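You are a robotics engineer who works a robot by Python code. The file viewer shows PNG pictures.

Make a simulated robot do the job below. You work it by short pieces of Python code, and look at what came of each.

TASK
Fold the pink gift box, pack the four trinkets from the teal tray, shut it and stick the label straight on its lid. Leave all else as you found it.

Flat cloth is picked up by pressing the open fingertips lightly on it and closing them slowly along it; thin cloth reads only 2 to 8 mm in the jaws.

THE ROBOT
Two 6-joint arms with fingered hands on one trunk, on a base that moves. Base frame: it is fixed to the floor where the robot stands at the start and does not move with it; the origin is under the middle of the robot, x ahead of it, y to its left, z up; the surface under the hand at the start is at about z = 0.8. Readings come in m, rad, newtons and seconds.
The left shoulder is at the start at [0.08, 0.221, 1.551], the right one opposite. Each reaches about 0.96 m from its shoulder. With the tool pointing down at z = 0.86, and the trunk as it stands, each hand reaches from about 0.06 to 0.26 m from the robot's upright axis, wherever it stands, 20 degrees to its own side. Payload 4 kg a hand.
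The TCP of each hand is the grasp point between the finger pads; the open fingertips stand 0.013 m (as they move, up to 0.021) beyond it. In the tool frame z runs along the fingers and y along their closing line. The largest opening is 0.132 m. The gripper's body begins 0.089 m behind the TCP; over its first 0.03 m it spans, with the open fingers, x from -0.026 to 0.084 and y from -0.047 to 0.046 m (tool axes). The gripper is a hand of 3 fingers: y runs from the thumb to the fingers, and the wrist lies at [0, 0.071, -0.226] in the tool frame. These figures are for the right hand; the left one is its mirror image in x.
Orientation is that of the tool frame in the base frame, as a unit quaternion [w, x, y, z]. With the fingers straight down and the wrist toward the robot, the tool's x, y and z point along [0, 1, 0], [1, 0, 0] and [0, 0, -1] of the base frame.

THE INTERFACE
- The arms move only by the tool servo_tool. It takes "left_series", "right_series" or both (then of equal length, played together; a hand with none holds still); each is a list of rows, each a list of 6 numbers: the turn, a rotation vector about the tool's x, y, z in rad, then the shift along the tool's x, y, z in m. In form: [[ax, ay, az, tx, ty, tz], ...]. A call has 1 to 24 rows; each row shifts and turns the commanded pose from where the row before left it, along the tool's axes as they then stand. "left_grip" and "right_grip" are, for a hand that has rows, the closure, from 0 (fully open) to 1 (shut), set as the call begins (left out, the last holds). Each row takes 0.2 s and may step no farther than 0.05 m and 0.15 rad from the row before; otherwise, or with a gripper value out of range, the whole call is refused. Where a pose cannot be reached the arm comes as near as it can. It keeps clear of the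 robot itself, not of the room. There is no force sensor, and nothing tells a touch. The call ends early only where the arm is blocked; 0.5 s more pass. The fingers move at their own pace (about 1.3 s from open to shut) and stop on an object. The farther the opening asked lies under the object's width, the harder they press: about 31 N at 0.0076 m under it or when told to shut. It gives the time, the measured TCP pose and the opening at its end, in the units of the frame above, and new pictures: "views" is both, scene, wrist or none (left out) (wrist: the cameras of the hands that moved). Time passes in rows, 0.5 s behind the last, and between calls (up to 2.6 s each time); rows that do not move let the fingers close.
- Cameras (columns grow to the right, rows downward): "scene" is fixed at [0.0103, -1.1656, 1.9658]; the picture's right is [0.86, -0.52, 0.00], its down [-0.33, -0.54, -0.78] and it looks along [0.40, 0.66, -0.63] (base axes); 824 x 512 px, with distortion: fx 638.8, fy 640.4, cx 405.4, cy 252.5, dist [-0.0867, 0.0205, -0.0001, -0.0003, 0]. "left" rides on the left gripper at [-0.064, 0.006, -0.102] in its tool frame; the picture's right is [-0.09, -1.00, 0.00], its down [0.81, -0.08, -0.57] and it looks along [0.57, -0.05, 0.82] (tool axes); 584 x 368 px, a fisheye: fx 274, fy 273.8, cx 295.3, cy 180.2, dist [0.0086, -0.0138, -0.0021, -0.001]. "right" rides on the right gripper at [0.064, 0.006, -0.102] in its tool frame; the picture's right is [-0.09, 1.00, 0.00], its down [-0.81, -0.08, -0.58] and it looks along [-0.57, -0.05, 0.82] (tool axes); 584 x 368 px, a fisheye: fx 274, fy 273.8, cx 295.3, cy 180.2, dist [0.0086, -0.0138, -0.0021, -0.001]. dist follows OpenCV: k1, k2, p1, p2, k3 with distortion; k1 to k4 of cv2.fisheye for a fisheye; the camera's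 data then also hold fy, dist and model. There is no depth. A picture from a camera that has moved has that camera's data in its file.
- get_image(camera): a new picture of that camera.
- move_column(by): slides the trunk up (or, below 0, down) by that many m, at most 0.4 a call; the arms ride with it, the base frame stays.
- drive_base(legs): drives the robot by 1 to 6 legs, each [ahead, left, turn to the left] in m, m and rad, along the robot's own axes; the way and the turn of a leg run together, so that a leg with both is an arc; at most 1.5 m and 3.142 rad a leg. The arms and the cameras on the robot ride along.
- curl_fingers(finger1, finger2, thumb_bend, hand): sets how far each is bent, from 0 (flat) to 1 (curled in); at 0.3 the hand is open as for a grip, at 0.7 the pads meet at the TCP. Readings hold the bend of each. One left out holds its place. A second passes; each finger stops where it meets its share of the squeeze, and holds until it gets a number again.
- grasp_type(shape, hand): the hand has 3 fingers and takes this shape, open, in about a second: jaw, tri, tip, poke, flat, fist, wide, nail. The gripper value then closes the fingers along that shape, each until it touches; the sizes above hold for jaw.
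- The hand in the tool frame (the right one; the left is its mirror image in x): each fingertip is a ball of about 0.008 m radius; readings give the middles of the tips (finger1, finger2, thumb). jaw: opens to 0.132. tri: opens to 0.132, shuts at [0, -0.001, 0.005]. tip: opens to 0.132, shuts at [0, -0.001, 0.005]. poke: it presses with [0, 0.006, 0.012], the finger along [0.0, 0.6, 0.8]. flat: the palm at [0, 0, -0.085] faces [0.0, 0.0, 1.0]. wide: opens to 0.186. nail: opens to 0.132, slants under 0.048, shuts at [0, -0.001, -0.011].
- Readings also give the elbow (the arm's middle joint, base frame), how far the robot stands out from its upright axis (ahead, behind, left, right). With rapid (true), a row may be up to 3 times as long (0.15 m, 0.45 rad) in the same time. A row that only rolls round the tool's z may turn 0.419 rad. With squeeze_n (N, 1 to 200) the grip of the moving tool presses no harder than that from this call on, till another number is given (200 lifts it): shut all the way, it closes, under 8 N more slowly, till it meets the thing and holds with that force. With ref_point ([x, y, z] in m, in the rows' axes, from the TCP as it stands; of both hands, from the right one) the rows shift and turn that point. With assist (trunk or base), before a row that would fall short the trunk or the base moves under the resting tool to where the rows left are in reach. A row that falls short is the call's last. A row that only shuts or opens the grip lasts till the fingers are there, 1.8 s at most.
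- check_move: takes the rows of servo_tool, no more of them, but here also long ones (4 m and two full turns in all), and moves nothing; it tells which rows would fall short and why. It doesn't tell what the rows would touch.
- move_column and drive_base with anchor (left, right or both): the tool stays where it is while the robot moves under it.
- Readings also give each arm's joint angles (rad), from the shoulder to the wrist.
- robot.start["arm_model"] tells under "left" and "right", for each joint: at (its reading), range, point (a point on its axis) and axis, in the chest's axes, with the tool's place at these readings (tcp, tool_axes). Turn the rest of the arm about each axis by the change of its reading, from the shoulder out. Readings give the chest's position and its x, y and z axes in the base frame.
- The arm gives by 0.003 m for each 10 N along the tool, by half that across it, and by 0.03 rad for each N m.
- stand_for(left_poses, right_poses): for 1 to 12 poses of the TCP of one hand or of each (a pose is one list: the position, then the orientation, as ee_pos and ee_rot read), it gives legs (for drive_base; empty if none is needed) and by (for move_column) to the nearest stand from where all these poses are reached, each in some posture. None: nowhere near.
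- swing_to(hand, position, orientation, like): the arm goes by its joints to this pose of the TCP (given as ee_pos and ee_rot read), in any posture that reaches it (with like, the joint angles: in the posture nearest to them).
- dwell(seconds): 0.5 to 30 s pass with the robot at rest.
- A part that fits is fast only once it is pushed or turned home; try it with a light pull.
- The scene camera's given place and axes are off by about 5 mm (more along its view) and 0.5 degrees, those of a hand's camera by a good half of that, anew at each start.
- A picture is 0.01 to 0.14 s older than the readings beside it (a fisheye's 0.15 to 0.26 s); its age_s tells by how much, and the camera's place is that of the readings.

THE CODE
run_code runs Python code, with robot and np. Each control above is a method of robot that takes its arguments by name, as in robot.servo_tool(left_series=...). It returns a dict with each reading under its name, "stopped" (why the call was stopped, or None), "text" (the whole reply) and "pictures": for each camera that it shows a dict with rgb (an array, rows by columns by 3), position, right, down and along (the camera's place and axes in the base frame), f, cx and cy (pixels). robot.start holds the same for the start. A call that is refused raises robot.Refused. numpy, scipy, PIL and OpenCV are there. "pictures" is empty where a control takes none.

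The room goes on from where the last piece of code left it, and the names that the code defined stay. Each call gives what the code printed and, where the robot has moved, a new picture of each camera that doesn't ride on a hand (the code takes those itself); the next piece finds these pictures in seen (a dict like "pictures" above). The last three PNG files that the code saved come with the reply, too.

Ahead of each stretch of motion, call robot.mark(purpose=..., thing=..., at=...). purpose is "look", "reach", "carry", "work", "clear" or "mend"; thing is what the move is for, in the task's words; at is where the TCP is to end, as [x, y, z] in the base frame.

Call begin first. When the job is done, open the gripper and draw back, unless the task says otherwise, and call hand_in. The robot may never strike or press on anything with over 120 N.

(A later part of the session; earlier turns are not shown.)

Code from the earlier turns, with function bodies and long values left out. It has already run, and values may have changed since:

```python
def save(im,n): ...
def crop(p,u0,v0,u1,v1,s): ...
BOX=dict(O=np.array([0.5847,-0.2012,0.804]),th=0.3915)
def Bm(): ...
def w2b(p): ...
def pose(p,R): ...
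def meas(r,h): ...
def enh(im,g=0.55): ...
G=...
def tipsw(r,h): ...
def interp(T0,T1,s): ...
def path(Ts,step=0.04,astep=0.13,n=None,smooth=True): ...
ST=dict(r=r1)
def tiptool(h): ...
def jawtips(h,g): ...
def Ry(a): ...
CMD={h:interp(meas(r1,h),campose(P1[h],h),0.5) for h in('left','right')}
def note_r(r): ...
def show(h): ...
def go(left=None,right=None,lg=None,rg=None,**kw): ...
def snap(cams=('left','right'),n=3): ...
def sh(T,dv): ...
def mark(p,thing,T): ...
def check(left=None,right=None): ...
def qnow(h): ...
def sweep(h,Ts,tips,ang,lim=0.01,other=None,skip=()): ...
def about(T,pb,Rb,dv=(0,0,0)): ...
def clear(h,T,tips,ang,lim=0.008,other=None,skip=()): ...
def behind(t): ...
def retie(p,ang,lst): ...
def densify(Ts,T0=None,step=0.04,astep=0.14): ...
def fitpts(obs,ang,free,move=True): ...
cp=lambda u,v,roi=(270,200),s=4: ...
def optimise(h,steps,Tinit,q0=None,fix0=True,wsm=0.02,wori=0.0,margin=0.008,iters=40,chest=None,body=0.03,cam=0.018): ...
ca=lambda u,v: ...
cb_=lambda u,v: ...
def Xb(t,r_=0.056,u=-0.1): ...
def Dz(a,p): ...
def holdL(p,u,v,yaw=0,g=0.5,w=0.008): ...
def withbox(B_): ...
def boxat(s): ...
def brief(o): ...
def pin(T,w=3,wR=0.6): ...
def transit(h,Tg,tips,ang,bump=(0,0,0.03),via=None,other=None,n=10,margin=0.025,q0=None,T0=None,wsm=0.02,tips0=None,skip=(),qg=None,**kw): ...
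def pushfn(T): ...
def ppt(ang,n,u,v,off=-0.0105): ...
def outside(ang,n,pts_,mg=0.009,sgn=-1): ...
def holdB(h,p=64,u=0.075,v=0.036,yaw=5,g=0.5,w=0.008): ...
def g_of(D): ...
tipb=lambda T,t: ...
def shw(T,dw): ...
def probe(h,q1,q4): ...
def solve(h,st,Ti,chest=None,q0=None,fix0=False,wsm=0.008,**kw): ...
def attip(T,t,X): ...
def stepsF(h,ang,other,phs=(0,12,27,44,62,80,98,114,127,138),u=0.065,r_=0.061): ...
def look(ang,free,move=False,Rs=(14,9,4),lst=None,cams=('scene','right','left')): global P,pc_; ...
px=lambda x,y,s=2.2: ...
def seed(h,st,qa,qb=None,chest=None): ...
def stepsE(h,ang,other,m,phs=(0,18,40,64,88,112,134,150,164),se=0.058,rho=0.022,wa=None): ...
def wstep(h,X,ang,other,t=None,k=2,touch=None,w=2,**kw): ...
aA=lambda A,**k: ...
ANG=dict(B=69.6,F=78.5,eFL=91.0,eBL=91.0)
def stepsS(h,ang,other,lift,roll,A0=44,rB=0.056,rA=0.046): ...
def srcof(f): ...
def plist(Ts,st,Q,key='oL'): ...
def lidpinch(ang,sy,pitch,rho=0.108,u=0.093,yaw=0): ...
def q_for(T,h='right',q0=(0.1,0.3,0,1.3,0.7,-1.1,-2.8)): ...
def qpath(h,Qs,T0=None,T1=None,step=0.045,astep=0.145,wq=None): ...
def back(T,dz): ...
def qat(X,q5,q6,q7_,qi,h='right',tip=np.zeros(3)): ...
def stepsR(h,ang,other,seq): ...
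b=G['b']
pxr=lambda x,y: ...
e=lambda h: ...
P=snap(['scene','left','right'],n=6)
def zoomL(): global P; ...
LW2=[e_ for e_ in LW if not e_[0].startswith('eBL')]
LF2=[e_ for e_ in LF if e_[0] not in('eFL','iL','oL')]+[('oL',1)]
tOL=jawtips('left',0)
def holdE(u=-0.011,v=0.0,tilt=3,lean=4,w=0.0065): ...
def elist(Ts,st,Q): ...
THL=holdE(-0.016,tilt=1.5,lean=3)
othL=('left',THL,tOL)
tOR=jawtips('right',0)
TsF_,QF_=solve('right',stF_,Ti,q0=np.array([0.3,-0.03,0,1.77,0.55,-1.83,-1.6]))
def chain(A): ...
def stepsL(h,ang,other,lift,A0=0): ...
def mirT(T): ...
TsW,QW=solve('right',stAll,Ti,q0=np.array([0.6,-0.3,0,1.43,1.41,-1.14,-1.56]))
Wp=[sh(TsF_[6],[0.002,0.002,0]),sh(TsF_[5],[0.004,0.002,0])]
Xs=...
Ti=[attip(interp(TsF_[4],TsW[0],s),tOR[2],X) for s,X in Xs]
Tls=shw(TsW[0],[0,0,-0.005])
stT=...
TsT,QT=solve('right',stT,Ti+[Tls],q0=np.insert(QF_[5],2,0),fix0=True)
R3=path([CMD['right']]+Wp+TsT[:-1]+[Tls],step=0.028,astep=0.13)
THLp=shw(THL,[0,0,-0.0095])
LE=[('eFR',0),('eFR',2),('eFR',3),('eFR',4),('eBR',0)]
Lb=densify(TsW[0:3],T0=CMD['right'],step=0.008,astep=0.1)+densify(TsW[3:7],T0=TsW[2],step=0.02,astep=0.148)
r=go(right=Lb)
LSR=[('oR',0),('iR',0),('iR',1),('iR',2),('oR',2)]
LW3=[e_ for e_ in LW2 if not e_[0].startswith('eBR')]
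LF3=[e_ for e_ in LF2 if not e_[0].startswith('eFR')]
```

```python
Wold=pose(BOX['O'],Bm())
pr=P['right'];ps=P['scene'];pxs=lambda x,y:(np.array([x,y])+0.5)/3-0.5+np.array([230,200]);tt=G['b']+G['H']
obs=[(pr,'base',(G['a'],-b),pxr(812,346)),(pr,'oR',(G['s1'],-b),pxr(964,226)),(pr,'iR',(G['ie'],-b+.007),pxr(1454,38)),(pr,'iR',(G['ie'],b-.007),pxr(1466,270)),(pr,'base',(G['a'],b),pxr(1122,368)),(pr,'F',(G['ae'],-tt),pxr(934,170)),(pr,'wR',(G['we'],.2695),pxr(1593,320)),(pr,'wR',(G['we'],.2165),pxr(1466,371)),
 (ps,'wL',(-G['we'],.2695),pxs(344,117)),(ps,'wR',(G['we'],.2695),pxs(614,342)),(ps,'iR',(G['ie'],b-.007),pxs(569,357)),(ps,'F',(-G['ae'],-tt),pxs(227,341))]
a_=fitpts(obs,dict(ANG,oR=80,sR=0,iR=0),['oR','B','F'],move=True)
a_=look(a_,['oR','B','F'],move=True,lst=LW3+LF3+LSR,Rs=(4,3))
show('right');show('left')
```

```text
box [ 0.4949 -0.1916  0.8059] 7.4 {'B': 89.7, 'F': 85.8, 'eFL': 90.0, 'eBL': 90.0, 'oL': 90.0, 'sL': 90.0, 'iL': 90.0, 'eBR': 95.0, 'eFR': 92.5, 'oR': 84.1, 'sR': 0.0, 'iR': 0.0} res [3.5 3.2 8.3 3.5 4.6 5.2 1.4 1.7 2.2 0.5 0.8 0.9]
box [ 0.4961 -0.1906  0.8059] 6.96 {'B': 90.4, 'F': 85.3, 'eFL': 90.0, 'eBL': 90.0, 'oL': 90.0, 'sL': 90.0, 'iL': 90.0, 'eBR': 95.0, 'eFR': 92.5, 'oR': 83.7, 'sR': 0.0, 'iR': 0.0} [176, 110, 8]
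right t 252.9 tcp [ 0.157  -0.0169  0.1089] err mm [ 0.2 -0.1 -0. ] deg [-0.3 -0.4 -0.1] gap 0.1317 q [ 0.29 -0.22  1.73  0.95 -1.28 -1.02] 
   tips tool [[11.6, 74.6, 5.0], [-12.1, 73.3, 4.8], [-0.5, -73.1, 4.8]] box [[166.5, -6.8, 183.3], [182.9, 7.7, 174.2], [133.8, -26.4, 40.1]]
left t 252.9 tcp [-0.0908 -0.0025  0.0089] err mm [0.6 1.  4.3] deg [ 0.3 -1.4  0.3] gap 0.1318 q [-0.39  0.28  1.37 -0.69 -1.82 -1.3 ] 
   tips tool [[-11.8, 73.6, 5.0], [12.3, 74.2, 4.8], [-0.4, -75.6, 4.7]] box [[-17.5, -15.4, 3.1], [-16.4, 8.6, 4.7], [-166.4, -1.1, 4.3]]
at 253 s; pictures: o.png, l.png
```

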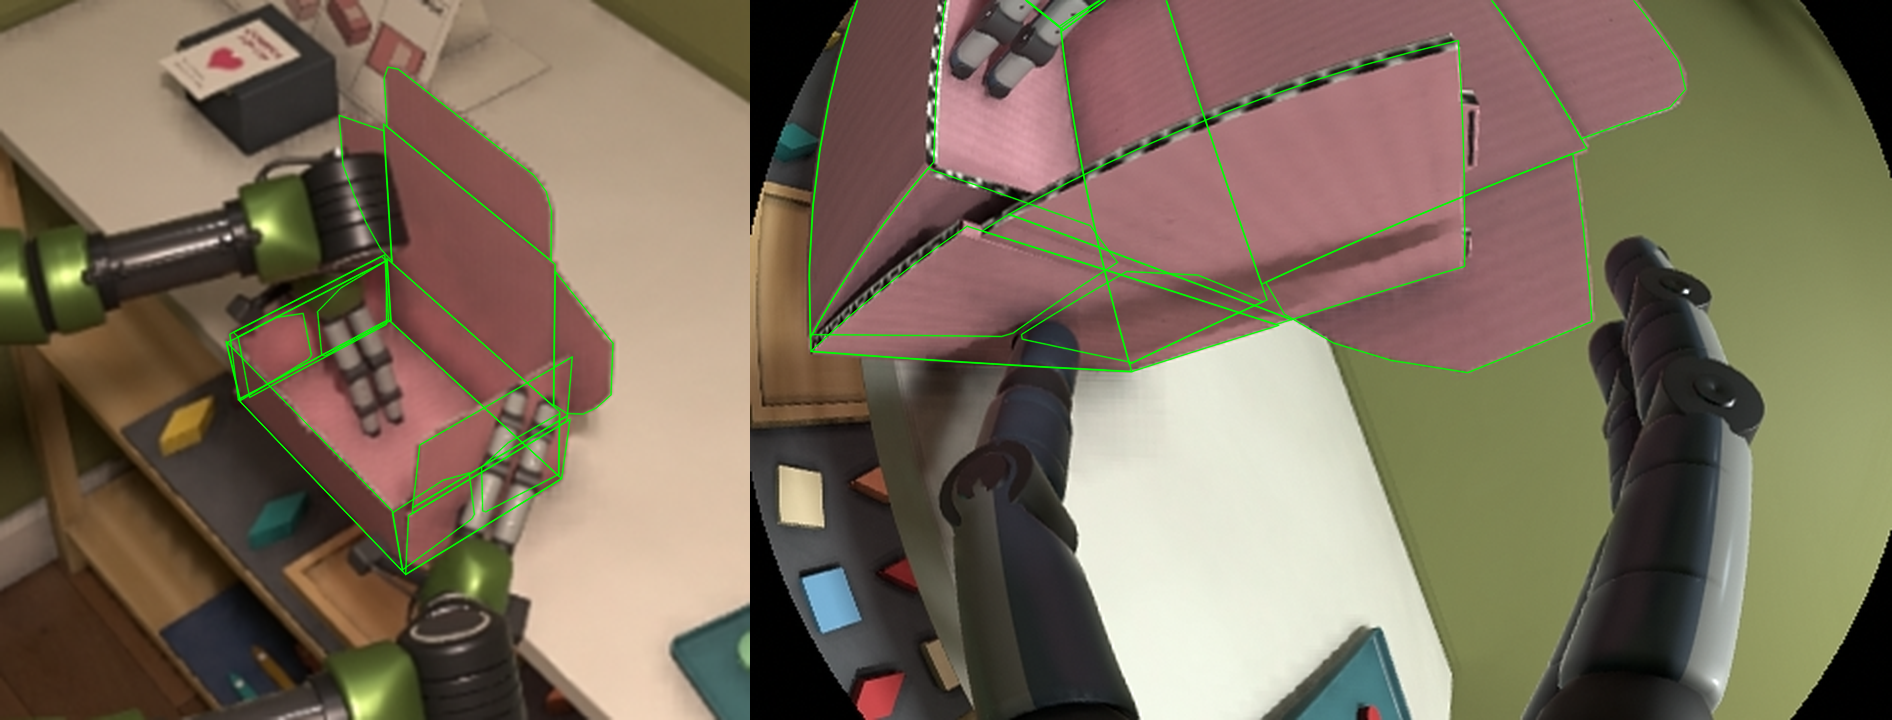

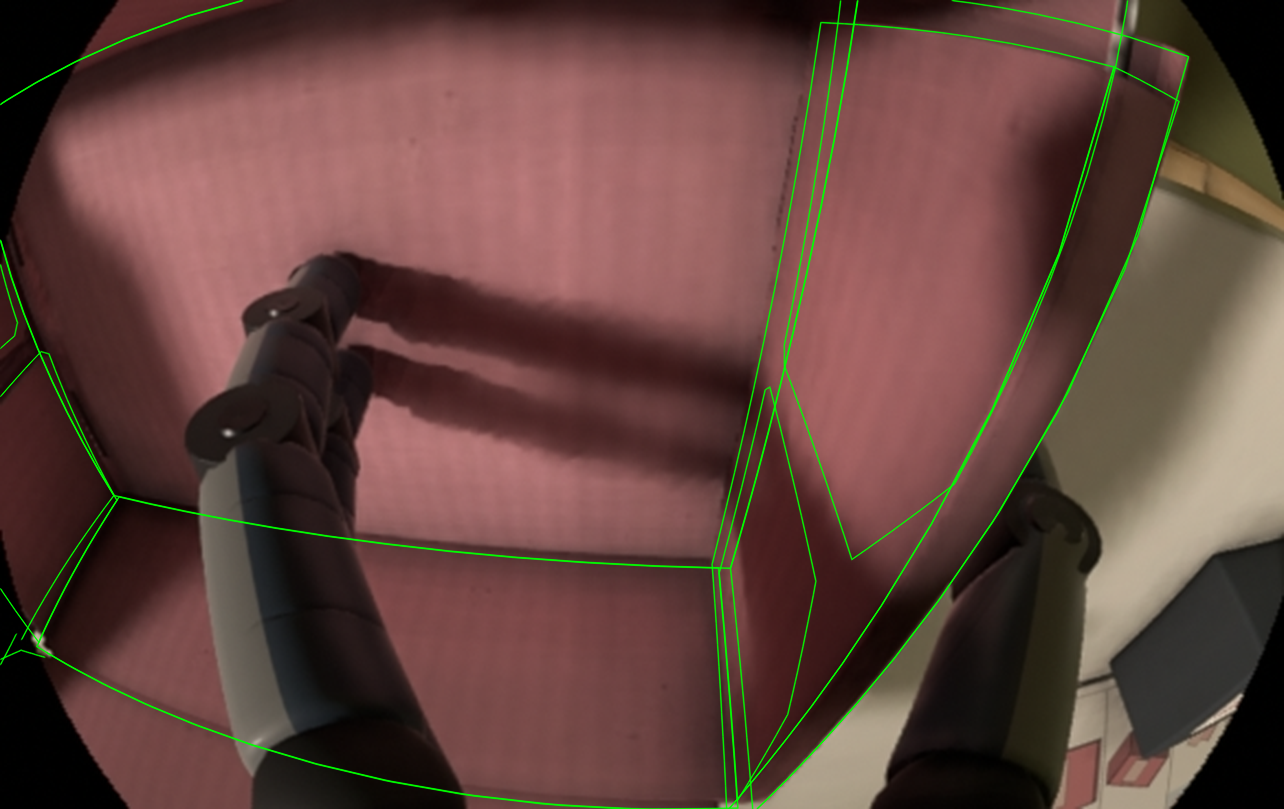

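```python
Wnew=pose(BOX['O'],Bm());ANG.update(F=85.3,oR=84)
othL=('left',meas(ST['r'],'left'),tOL)
stL_=stepsL('right',ANG,othL,[(84,-0.024,.041,.115),(85,-0.021,.042,.08)])
for s_ in stL_:
    f0=s_['fn'];t_=s_['tips']
    s_['fn']=lambda T,f0=f0,t_=t_:np.r_[f0(T),((t_[:2]@T[:3,:3].T+T[:3,3])[:,1].mean()+0.001)*0.4]
seqR=[(10,0.08,90,0.040,0.1315,0.044),(26,0.08,90,0.040,0.1315,0.045),(46,0.08,90,0.040,0.132,0.045),(68,0.08,90,0.040,0.133,0.043),(88,0.08,89,0.041,0.137,0.042),(104,0.07,89,0.041,0.134,0.044),(120,0.07,89,0.042,0.136,0.040),(140,0.054,89,0.042,0.131,0.036),(160,0.04,89.5,0.042,0.1295,0.033),(180,0.025,90,0.041,0.128,0.030)]
stR=stepsR('right',ANG,othL,seqR)
for s_,vv in zip(stR,(-0.018,-0.015,-0.012,-0.009,-0.007,-0.006,-0.006,-0.006,-0.005,-0.004)): s_['omargin']=0.02;s_['goals'][0][1][1]=vv
stAll=stL_+stR
TsW2,QW2=solve('right',stAll,[Wnew@np.linalg.inv(Wold)@T for T in TsW[7:]],q0=qnow('right'),fix0=True)
plist(TsW2,stAll,QW2)
print(brief(sweep('right',TsW2,[s['tips'] for s in stAll],[s['ang'] for s in stAll],0.03,othL)))
Lc=[interp(CMD['right'],TsW2[0],0.8),interp(TsW2[0],TsW2[1],0.5),TsW2[1]]
Ld=densify(TsW2[2:7],T0=TsW2[1],step=0.008,astep=0.1);print(len(Ld))
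check(right=Lc+Ld)
```

```text
cost 0.00004 goal err 0.0034 q end [-0.39  0.06  1.71 -0.63 -1.65 -1.16] margin 0.18 max turn 0.36
    oR:th_tip=0@11 iR:f1_tip=1@10 eFR:f1_tip=2@11 eBR:f2_tip=-1@11
0 None 0.115 th [133. -25.  40.] f [154.  -7. 152.] [171.   8. 144.] z [-0.68  0.73  0.03] y [0.27 0.21 0.94] q [ 0.28 -0.19  1.68  0.94 -1.3  -1.04]
1 None 0.08 th [132. -22.  41.] f [142.  -7. 120.] [158.   8. 111.] z [-0.71  0.7  -0.03] y [0.23 0.27 0.93] q [ 0.27 -0.16  1.64  0.89 -1.34 -1.02]
2 10 0.08 th [131. -17.  46.] f [120. -13. 126.] [133.   7. 123.] z [-0.84  0.53 -0.13] y [-0.05  0.17  0.98] q [ 0.23 -0.09  1.68  0.72 -1.43 -1.21]
3 26 0.08 th [132. -13.  48.] f [106. -15. 124.] [116.   7. 124.] z [-0.87  0.41 -0.27] y [-0.24  0.11  0.96] q [ 0.18 -0.03  1.71  0.57 -1.51 -1.29]
4 46 0.08 th [132. -10.  48.] f [ 91. -15. 117.] [ 98.   8. 119.] z [-0.84  0.29 -0.46] y [-0.46  0.07  0.88] q [ 0.09  0.03  1.74  0.36 -1.61 -1.32]
5 68 0.08 th [133.  -8.  46.] f [ 77. -15. 104.] [ 82.   8. 106.] z [-0.73  0.21 -0.65] y [-0.66  0.05  0.75] q [-0.03  0.09  1.75  0.12 -1.71 -1.32]
6 88 0.08 th [137.  -7.  43.] f [ 71. -15.  89.] [74.  9. 92.] z [-0.58  0.16 -0.8 ] y [-0.8   0.05  0.59] q [-0.13  0.13  1.74 -0.09 -1.79 -1.31]
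7 104 0.07 th [134.  -5.  47.] f [ 69. -15.  76.] [72.  8. 79.] z [-0.44  0.15 -0.89] y [-0.89  0.02  0.45] q [-0.23  0.16  1.71 -0.28 -1.83 -1.3 ]
8 120 0.07 th [136.  -5.  41.] f [ 69. -15.  63.] [71.  9. 67.] z [-0.35  0.17 -0.92] y [-0.93  0.03  0.36] q [-0.28  0.16  1.69 -0.38 -1.83 -1.26]
9 140 0.054 th [130.  -7.  37.] f [ 77. -15.  49.] [79.  9. 54.] z [-0.27  0.21 -0.94] y [-0.96  0.06  0.29] q [-0.33  0.16  1.67 -0.46 -1.83 -1.19]
10 160 0.04 th [128.  -5.  31.] f [ 87. -15.  37.] [90.  8. 44.] z [-0.23  0.28 -0.93] y [-0.97  0.03  0.25] q [-0.35  0.11  1.69 -0.52 -1.75 -1.15]
11 180 0.025 th [126.  -2.  31.] f [101. -15.  30.] [101.   8.  39.] z [-0.18  0.35 -0.92] y [-0.98 -0.06  0.16] q [-0.39  0.06  1.71 -0.63 -1.65 -1.16]
eFR:f1_tip=2@11 oR:th_tip=0@11 sR:f2_1=13@11 iR:f1_tip=1@10 eBR:f2_tip=-1@11 table:th_1=24@1 hand:cuff=14@10 base:f1_tip=22@11
16
every row is in reach
right fingertips at the last pose, as now bent (base frame): [[0.488, -0.235, 0.915], [0.512, -0.236, 0.918], [0.508, -0.353, 0.829]]
at 253 s; pictures: scene
```

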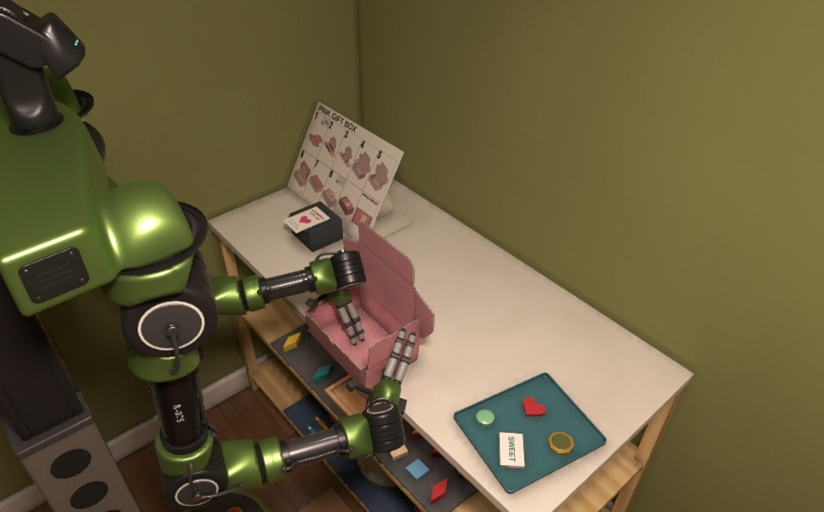

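```python
mark('work','right inner wall of the pink gift box',TsW2[6])
Ld1=densify(TsW2[2:5],T0=TsW2[1],step=0.008,astep=0.1)
r=go(right=Lc+Ld1,rg=g_of(0.08));show('left')
tb=w2b(tipsw(ST['r'],'right'))
if e('right')<0.006 and tb[2,2]<0.058:
    r=go(right=densify(TsW2[5:7],T0=TsW2[4],step=0.008,astep=0.1));show('left')
    a_=look(dict(ANG,oR=89,sR=82,iR=3),['oR','sR','B','F'],move=False,lst=LW3+LF3+LSR,Rs=(8,4,3))
else:
    a_=look(dict(ANG,oR=89,sR=42,iR=3),['oR','sR','B','F'],move=False,lst=LW3+LF3+LSR,Rs=(8,4,3))
```

```text
right t 256.2 tcp [ 0.1186 -0.0075  0.0862] err mm [2.  0.8 0.7] deg [ 0.1  0.4 -0.2] gap 0.0645 q [ 0.1   0.02  1.75  0.37 -1.6  -1.32] 
   tips tool [[11.5, 42.4, 5.0], [-12.5, 39.3, 4.7], [-0.3, -41.4, 4.6]] box [[91.7, -13.8, 120.7], [100.5, 8.7, 119.8], [133.7, -8.9, 47.4]]
left t 256.2 tcp [-0.0913 -0.0027  0.0086] err mm [0.2 0.8 4. ] deg [ 0.2 -1.4  0.3] gap 0.1318 q [-0.39  0.28  1.37 -0.69 -1.82 -1.31] 
   tips tool [[-11.8, 73.6, 5.0], [12.3, 74.2, 4.8], [-0.4, -75.6, 4.7]] box [[-17.9, -15.6, 2.9], [-16.8, 8.4, 4.4], [-166.9, -1.4, 4.0]]
right t 258.0 tcp [ 0.1076 -0.0053  0.0717] err mm [0.8 0.4 0.9] deg [-0.   0.4 -0.1] gap 0.0621 q [-0.13  0.13  1.74 -0.08 -1.78 -1.31] 
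   tips tool [[11.4, 37.6, 5.0], [-12.5, 39.3, 4.7], [-0.3, -41.4, 4.6]] box [[73.1, -14.0, 89.1], [75.2, 9.6, 92.9], [137.9, -6.2, 43.2]]
left t 258.0 tcp [-0.0912 -0.002   0.0093] err mm [0.3 1.5 4.7] deg [ 0.3 -1.4  0.3] gap 0.132 q [-0.39  0.28  1.37 -0.69 -1.82 -1.3 ] 
   tips tool [[-11.8, 73.6, 5.0], [12.0, 72.9, 5.2], [-0.4, -75.6, 4.7]] box [[-17.8, -14.9, 3.5], [-18.1, 8.8, 4.7], [-166.8, -0.7, 4.7]]
box [ 0.4961 -0.1906  0.8059] 6.96 {'B': 91.1, 'F': 83.0, 'eFL': 90.0, 'eBL': 90.0, 'oL': 90.0, 'sL': 90.0, 'iL': 90.0, 'eBR': 95.0, 'eFR': 92.5, 'oR': 92.8, 'sR': 70.7, 'iR': 3.0} [121, 84, 9]
at 258 s; pictures: scene, o.png, l.png
```

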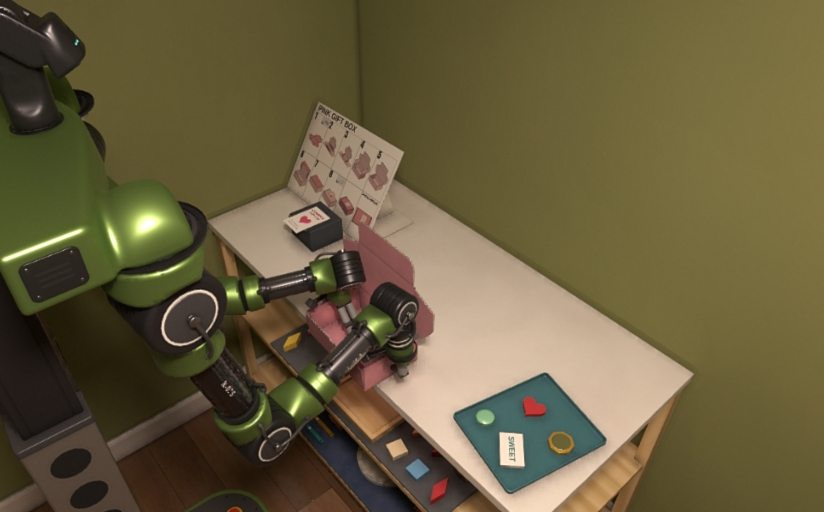

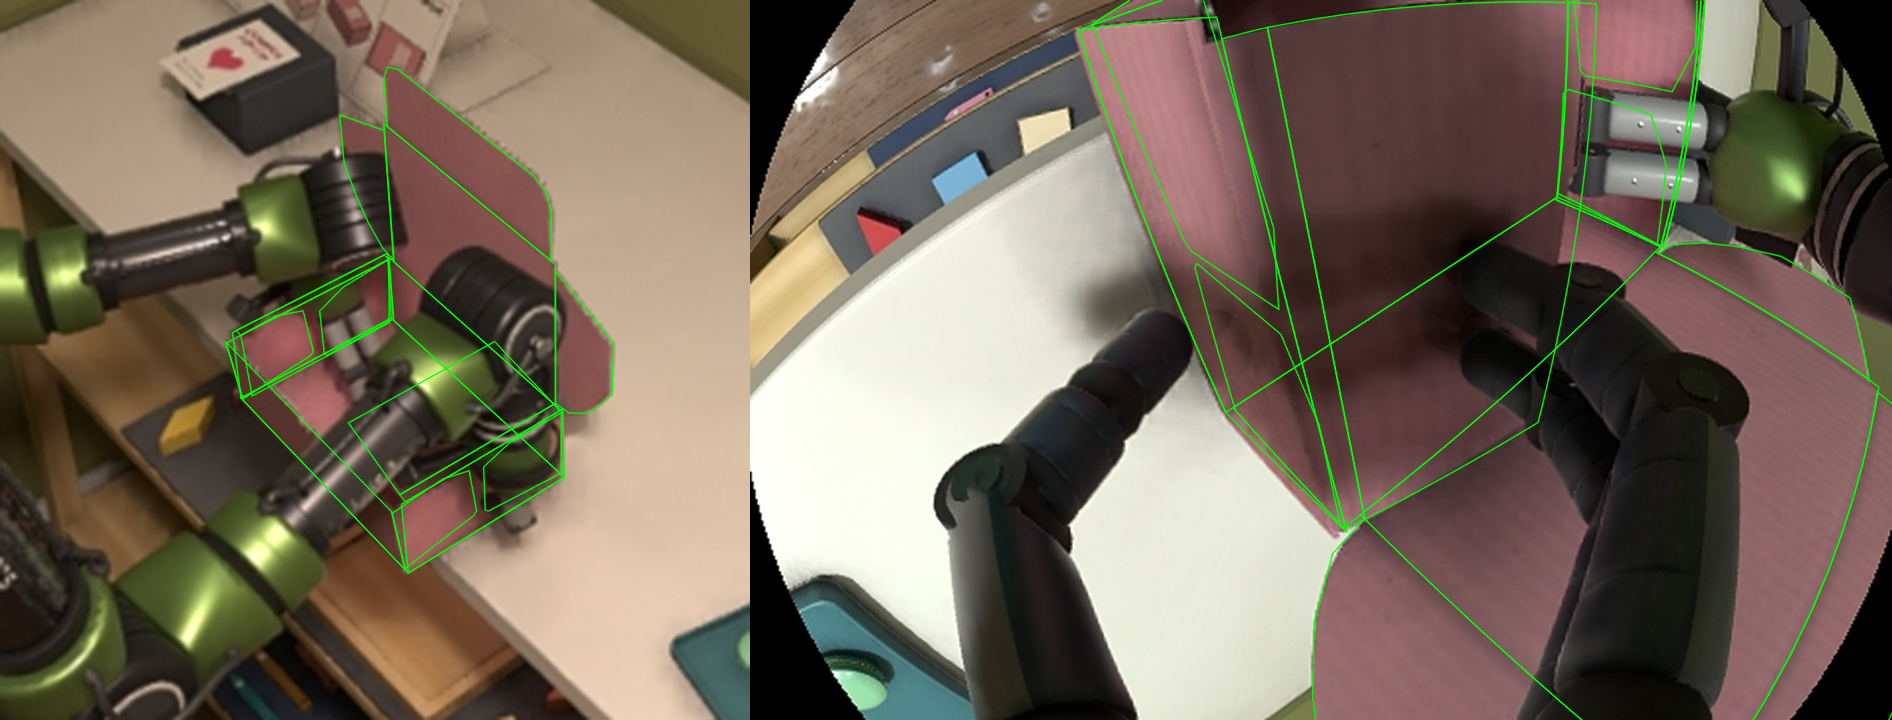

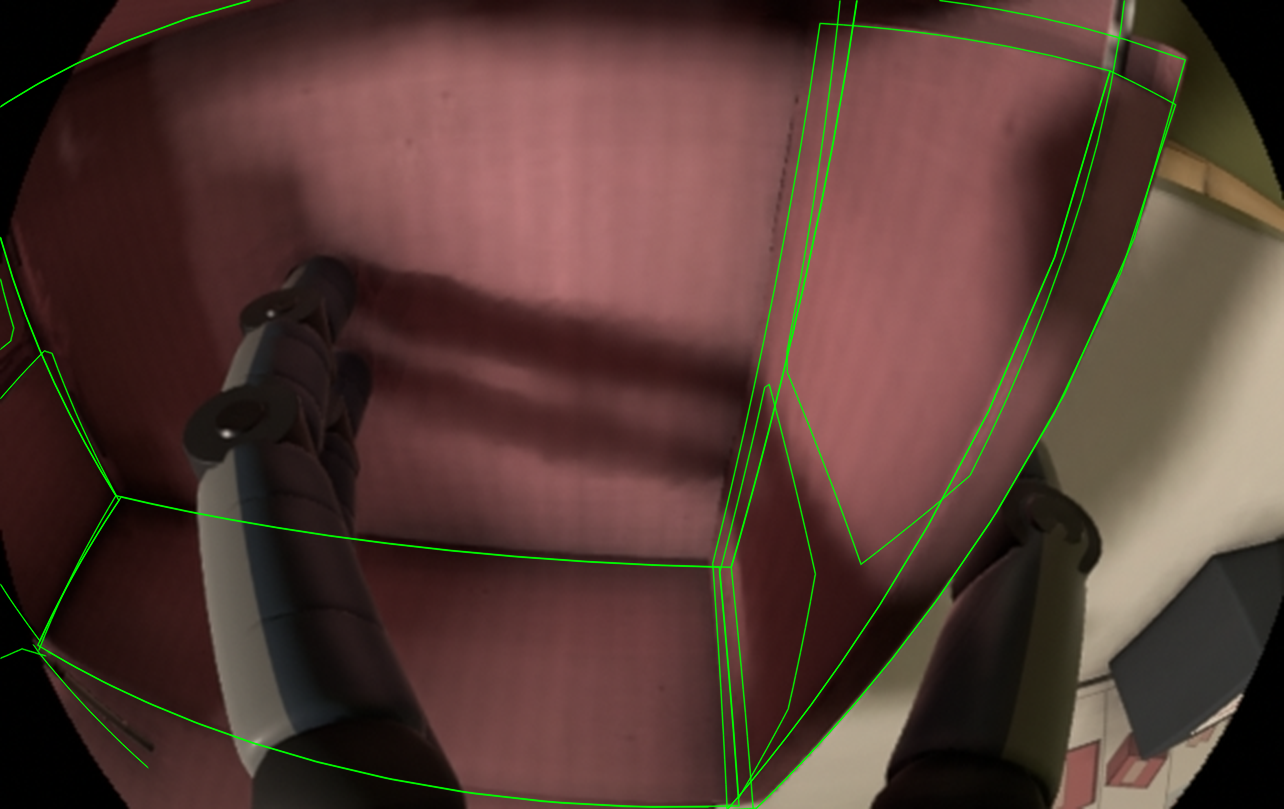

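```python
mark('work','right inner wall of the pink gift box',TsW2[10])
check(right=densify(TsW2[7:12],T0=CMD['right'],step=0.007,astep=0.07))
r=go(right=densify(TsW2[7:9],T0=CMD['right'],step=0.006,astep=0.07),rg=g_of(0.07))
if e('right')<0.007:
    r=go(right=densify([sh(TsW2[9],[0.002,0,0])],T0=CMD['right'],step=0.007,astep=0.06),rg=g_of(0.054))
if e('right')<0.007:
    r=go(right=densify([sh(TsW2[10],[0.001,0,0])],T0=CMD['right'],step=0.007,astep=0.06),rg=g_of(0.04))
show('left')
a_=look(dict(ANG,oR=89,sR=94,iR=58),['oR','iR','B','F'],move=False,lst=LW3+LF3+LSR,Rs=(8,4,3))
```

```text
every row is in reach
right fingertips at the last pose, as now bent (base frame): [[0.489, -0.268, 0.84], [0.511, -0.265, 0.849], [0.514, -0.344, 0.832]]
right t 259.8 tcp [ 0.105  -0.004   0.0579] err mm [0.9 0.9 0.8] deg [ 0.2  0.2 -0.1] gap 0.0547 q [-0.27  0.16  1.7  -0.37 -1.82 -1.27] 
   tips tool [[12.2, 38.8, 6.2], [-12.8, 35.2, 5.1], [0.0, -35.5, 3.6]] box [[65.6, -13.8, 64.2], [71.5, 10.5, 67.8], [136.9, -4.5, 41.9]]
right t 260.8 tcp [ 0.107  -0.0051  0.0489] err mm [0.3 0.6 0.5] deg [ 0.1  0.2 -0.1] gap 0.0447 q [-0.32  0.15  1.68 -0.45 -1.82 -1.19] 
   tips tool [[12.6, 34.1, 5.7], [-12.0, 31.1, 4.8], [-0.4, -27.8, 3.0]] box [[71.3, -13.9, 51.1], [77.5, 9.7, 55.6], [132.8, -5.9, 38.1]]
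right t 261.9 tcp [ 0.1098 -0.0053  0.0415] err mm [0.1 0.4 1.2] deg [0.2 0.3 0.1] gap 0.0402 q [-0.35  0.1   1.7  -0.51 -1.74 -1.16] 
   tips tool [[12.4, 31.7, 5.2], [-12.5, 28.7, 5.7], [-0.1, -23.5, 3.3]] box [[76.7, -14.8, 41.4], [81.9, 9.1, 46.8], [131.7, -5.0, 32.5]]
left t 261.9 tcp [-0.0914 -0.0022  0.0093] err mm [0.  1.3 4.7] deg [ 0.2 -1.4  0.2] gap 0.1318 q [-0.39  0.28  1.37 -0.69 -1.82 -1.31] 
   tips tool [[-11.8, 73.6, 5.0], [11.9, 75.6, 4.5], [-0.4, -75.6, 4.7]] box [[-18.1, -15.3, 3.6], [-15.6, 8.3, 5.4], [-167.0, -0.7, 4.7]]
box [ 0.4961 -0.1906  0.8059] 6.96 {'B': 90.1, 'F': 87.4, 'eFL': 90.0, 'eBL': 90.0, 'oL': 90.0, 'sL': 90.0, 'iL': 90.0, 'eBR': 95.0, 'eFR': 92.5, 'oR': 86.7, 'sR': 94.0, 'iR': 55.9} [159, 12, 8]
at 263 s; pictures: scene, o.png, l.png
```

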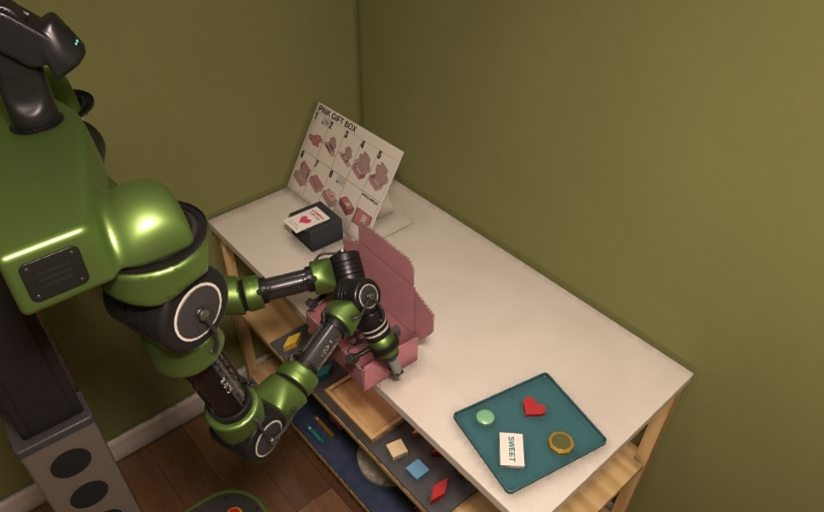

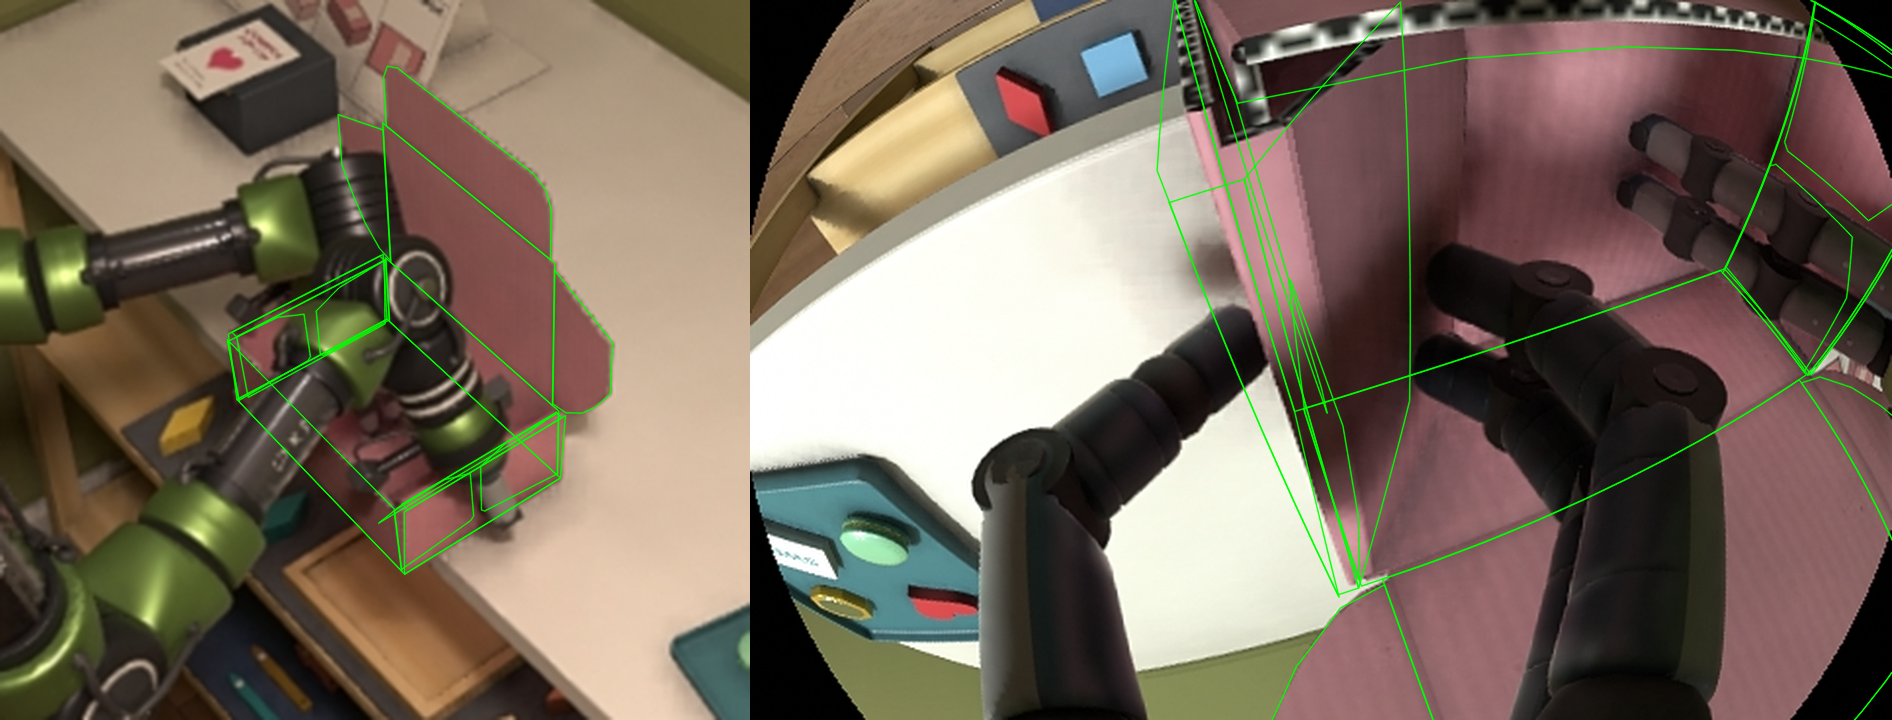

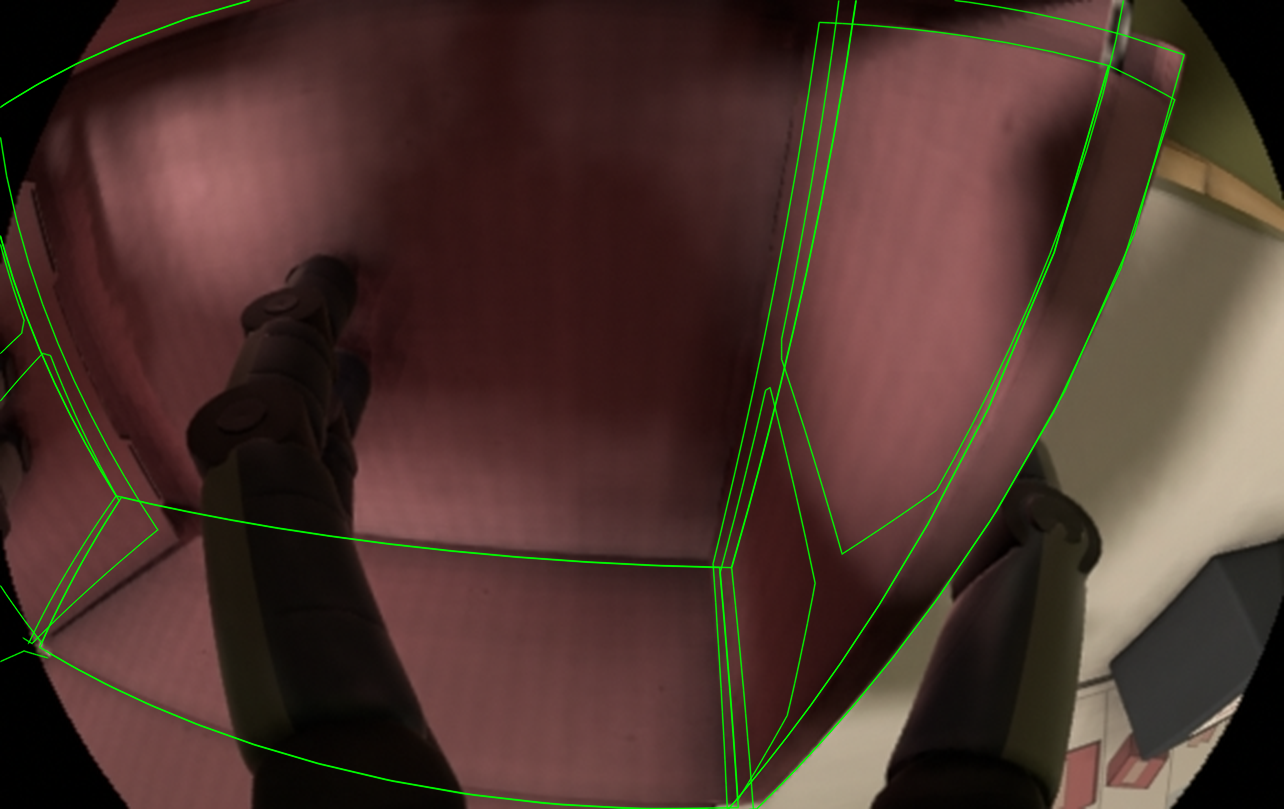

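```python
T1=TsW2[11];pv=tipb(T1,jawtips('right',0.94)[2])
La=densify([T1],T0=CMD['right'],step=0.007,astep=0.06)+[T1]+[about(T1,pv,Ry(a)) for a in(2,4,5,5)]
mark('work','right inner wall of the pink gift box',La[-1])
r=go(right=La,rg=1.0,squeeze_n=31);show('left');print(r['right_bend'])
def zoomR():
    global P
    P=snap(['scene','left','right'],n=5)
    save(np.hstack([enh(crop(P['left'],0,60,150,320,3.3),0.6)[:855],enh(crop(P['right'],160,0,460,330,2.6),0.65)[:855]]),'o.png')
zoomR()
```

```text
right t 264.9 tcp [ 0.1149 -0.0046  0.0381] err mm [0.2 0.  0. ] deg [-0. -0. -0.] gap 0.0209 q [-0.34  0.04  1.75 -0.53 -1.61 -1.17] 
   tips tool [[12.0, 21.0, 5.1], [-12.2, 19.2, 4.4], [0.6, -12.3, 2.3]] box [[92.9, -15.4, 34.5], [95.6, 7.1, 43.2], [126.2, -3.6, 32.7]]
left t 264.9 tcp [-0.0909 -0.0023  0.0093] err mm [0.5 1.2 4.7] deg [ 0.2 -1.4  0.2] gap 0.1318 q [-0.4   0.28  1.37 -0.69 -1.82 -1.31] 
   tips tool [[-11.8, 73.6, 5.0], [12.2, 74.6, 4.3], [-0.4, -75.6, 4.7]] box [[-17.6, -15.3, 3.6], [-16.1, 8.6, 5.6], [-166.5, -0.8, 4.7]]
[0.63, 0.64, 0.66]
at 265 s; pictures: scene, o.png
```

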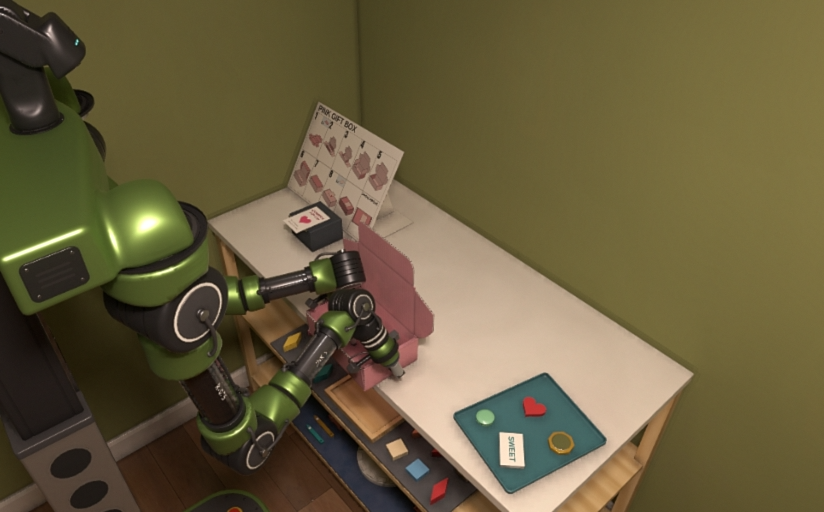

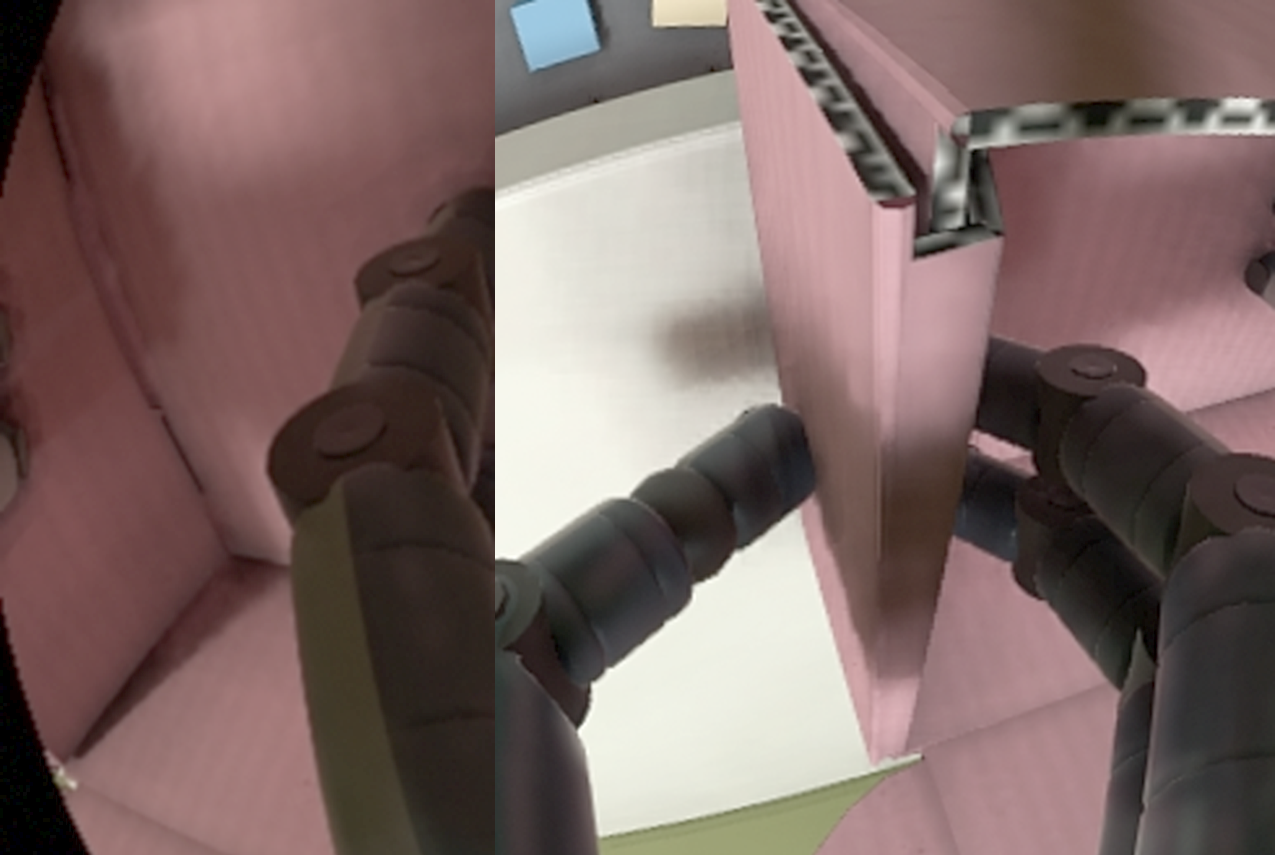

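```python
T0=CMD['right'].copy();pv=tipb(T0,tiptool('right')[2])
La=[about(T0,pv,Ry(a),[0,0,dw]) for a,dw in((2,0.0003),(4,0.0006),(6,0.001),(6,0.001),(6,0.001))]
mark('work','right inner wall of the pink gift box',La[-1])
r=go(right=La,rg=1.0,squeeze_n=200);show('left');print(r['right_bend'])
zoomR()
```

```text
right t 266.2 tcp [ 0.1163 -0.005   0.0389] err mm [ 1.  -0.4 -1.3] deg [ 0.1 -0.2 -0.1] gap 0.0159 q [-0.28  0.02  1.77 -0.43 -1.57 -1.19] 
   tips tool [[11.9, 11.2, 2.7], [-11.0, 13.1, 3.6], [0.0, -9.2, 1.0]] box [[104.1, -15.9, 36.3], [103.5, 5.7, 44.1], [124.5, -4.1, 34.8]]
left t 266.2 tcp [-0.0899 -0.0022  0.0092] err mm [1.6 1.3 4.6] deg [ 0.1 -1.5 -0.1] gap 0.1318 q [-0.39  0.27  1.38 -0.69 -1.82 -1.31] 
   tips tool [[-11.4, 73.4, 5.4], [12.2, 74.6, 4.3], [-0.4, -75.6, 4.7]] box [[-16.8, -15.3, 3.2], [-15.0, 8.2, 5.6], [-165.5, -0.2, 4.4]]
[0.69, 0.68, 0.67]
at 266 s; pictures: scene, o.png
```

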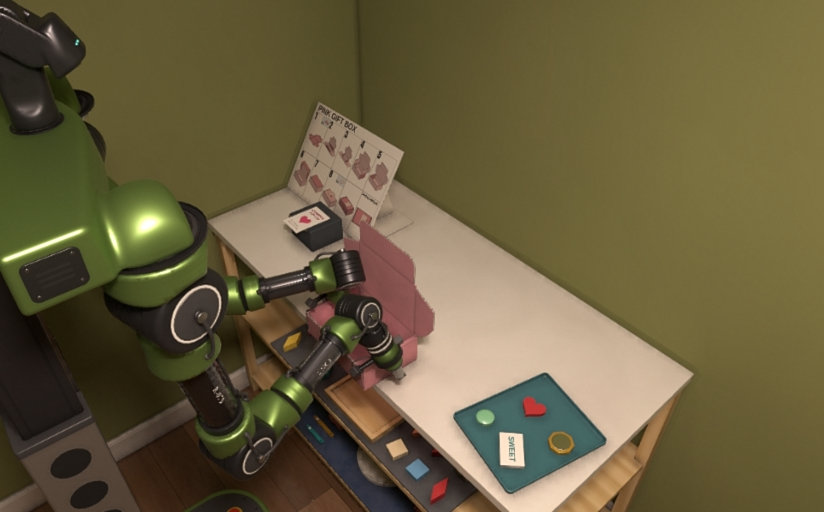

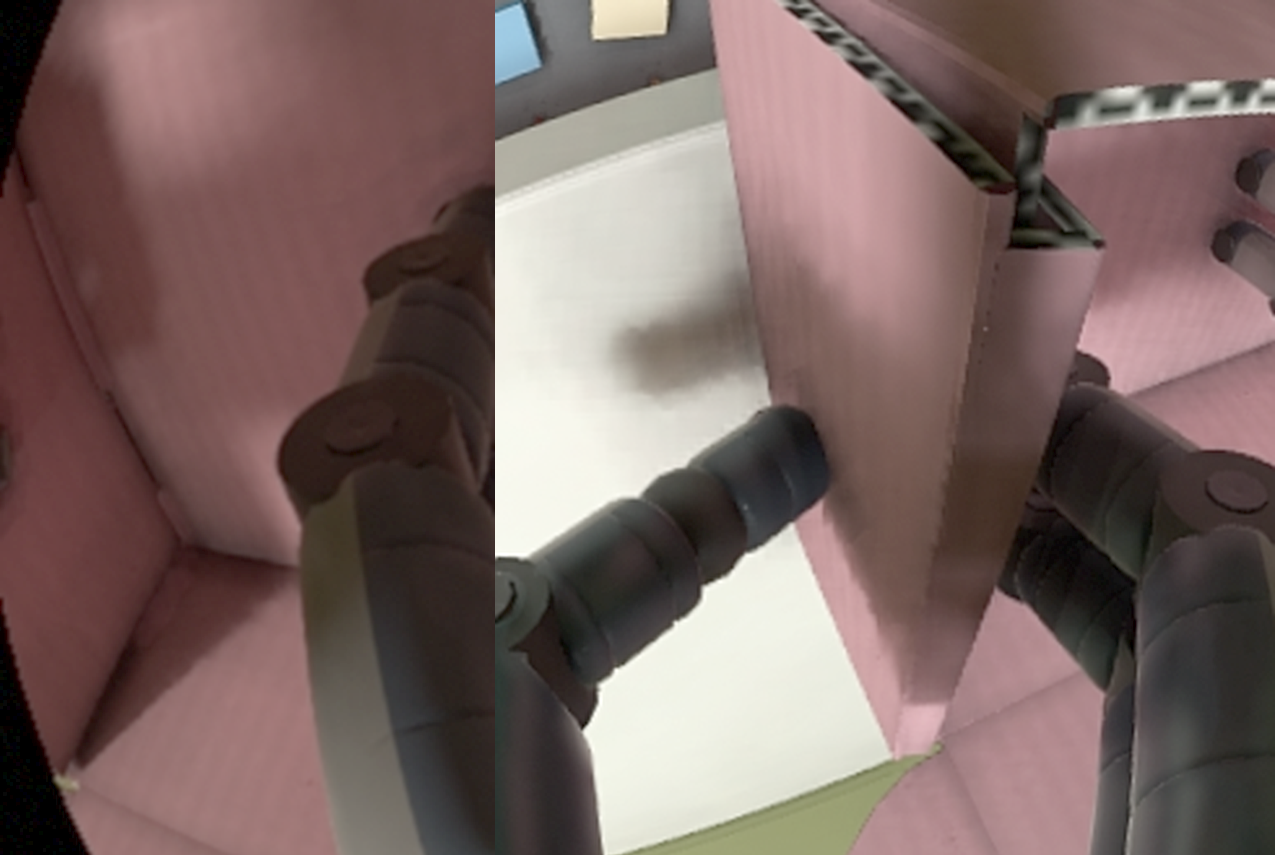

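```python
T0=CMD['right'].copy();pv=w2b(T0[:3,3])
La=[about(T0,pv,Ry(a),[du,0,dw]) for a,du,dw in((-4,0,-0.002),(-8,0,-0.0045),(-11,0,-0.007),(-11,0,-0.008))]
print(brief(sweep('right',La,tiptool('right'),dict(ANG,oR=90,sR=90,iR=90),0.03,othL)));check(right=La)
mark('work','right inner wall of the pink gift box, tabs into the slots',La[-1])
r=go(right=La);show('left');print(r['right_bend'])
zoomR()
```

```text
base:f1_tip=19@3 eFR:f1_tip=0@0 eBR:f2_tip=-2@0 oR:th_tip=-2@0 sR:f2_1=8@0 iR:f1_tip=-1@1 table:f1_tip=21@3 hand:cuff=15@2 F:cam=29@3
every row is in reach
right fingertips at the last pose, as now bent (base frame): [[0.493, -0.295, 0.834], [0.515, -0.291, 0.841], [0.507, -0.315, 0.836]]
right t 267.4 tcp [ 0.116  -0.0043  0.0352] err mm [0.7 0.4 3. ] deg [0.3 0.6 0. ] gap 0.0157 q [-0.38  0.06  1.72 -0.61 -1.64 -1.17] 
   tips tool [[12.0, 12.9, 2.6], [-11.8, 12.0, 2.7], [0.0, -7.8, 0.8]] box [[102.8, -15.4, 30.8], [103.7, 6.9, 39.1], [123.5, -3.5, 33.1]]
left t 267.4 tcp [-0.0901 -0.0025  0.0089] err mm [1.3 1.  4.3] deg [ 0.2 -1.3  0.2] gap 0.1319 q [-0.39  0.28  1.37 -0.69 -1.82 -1.31] 
   tips tool [[-12.3, 72.5, 6.2], [12.2, 74.6, 4.3], [-0.4, -75.6, 4.7]] box [[-17.9, -15.9, 1.8], [-15.3, 8.4, 5.1], [-165.7, -1.0, 4.4]]
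[0.69, 0.69, 0.67]
at 267 s; pictures: scene, o.png
```

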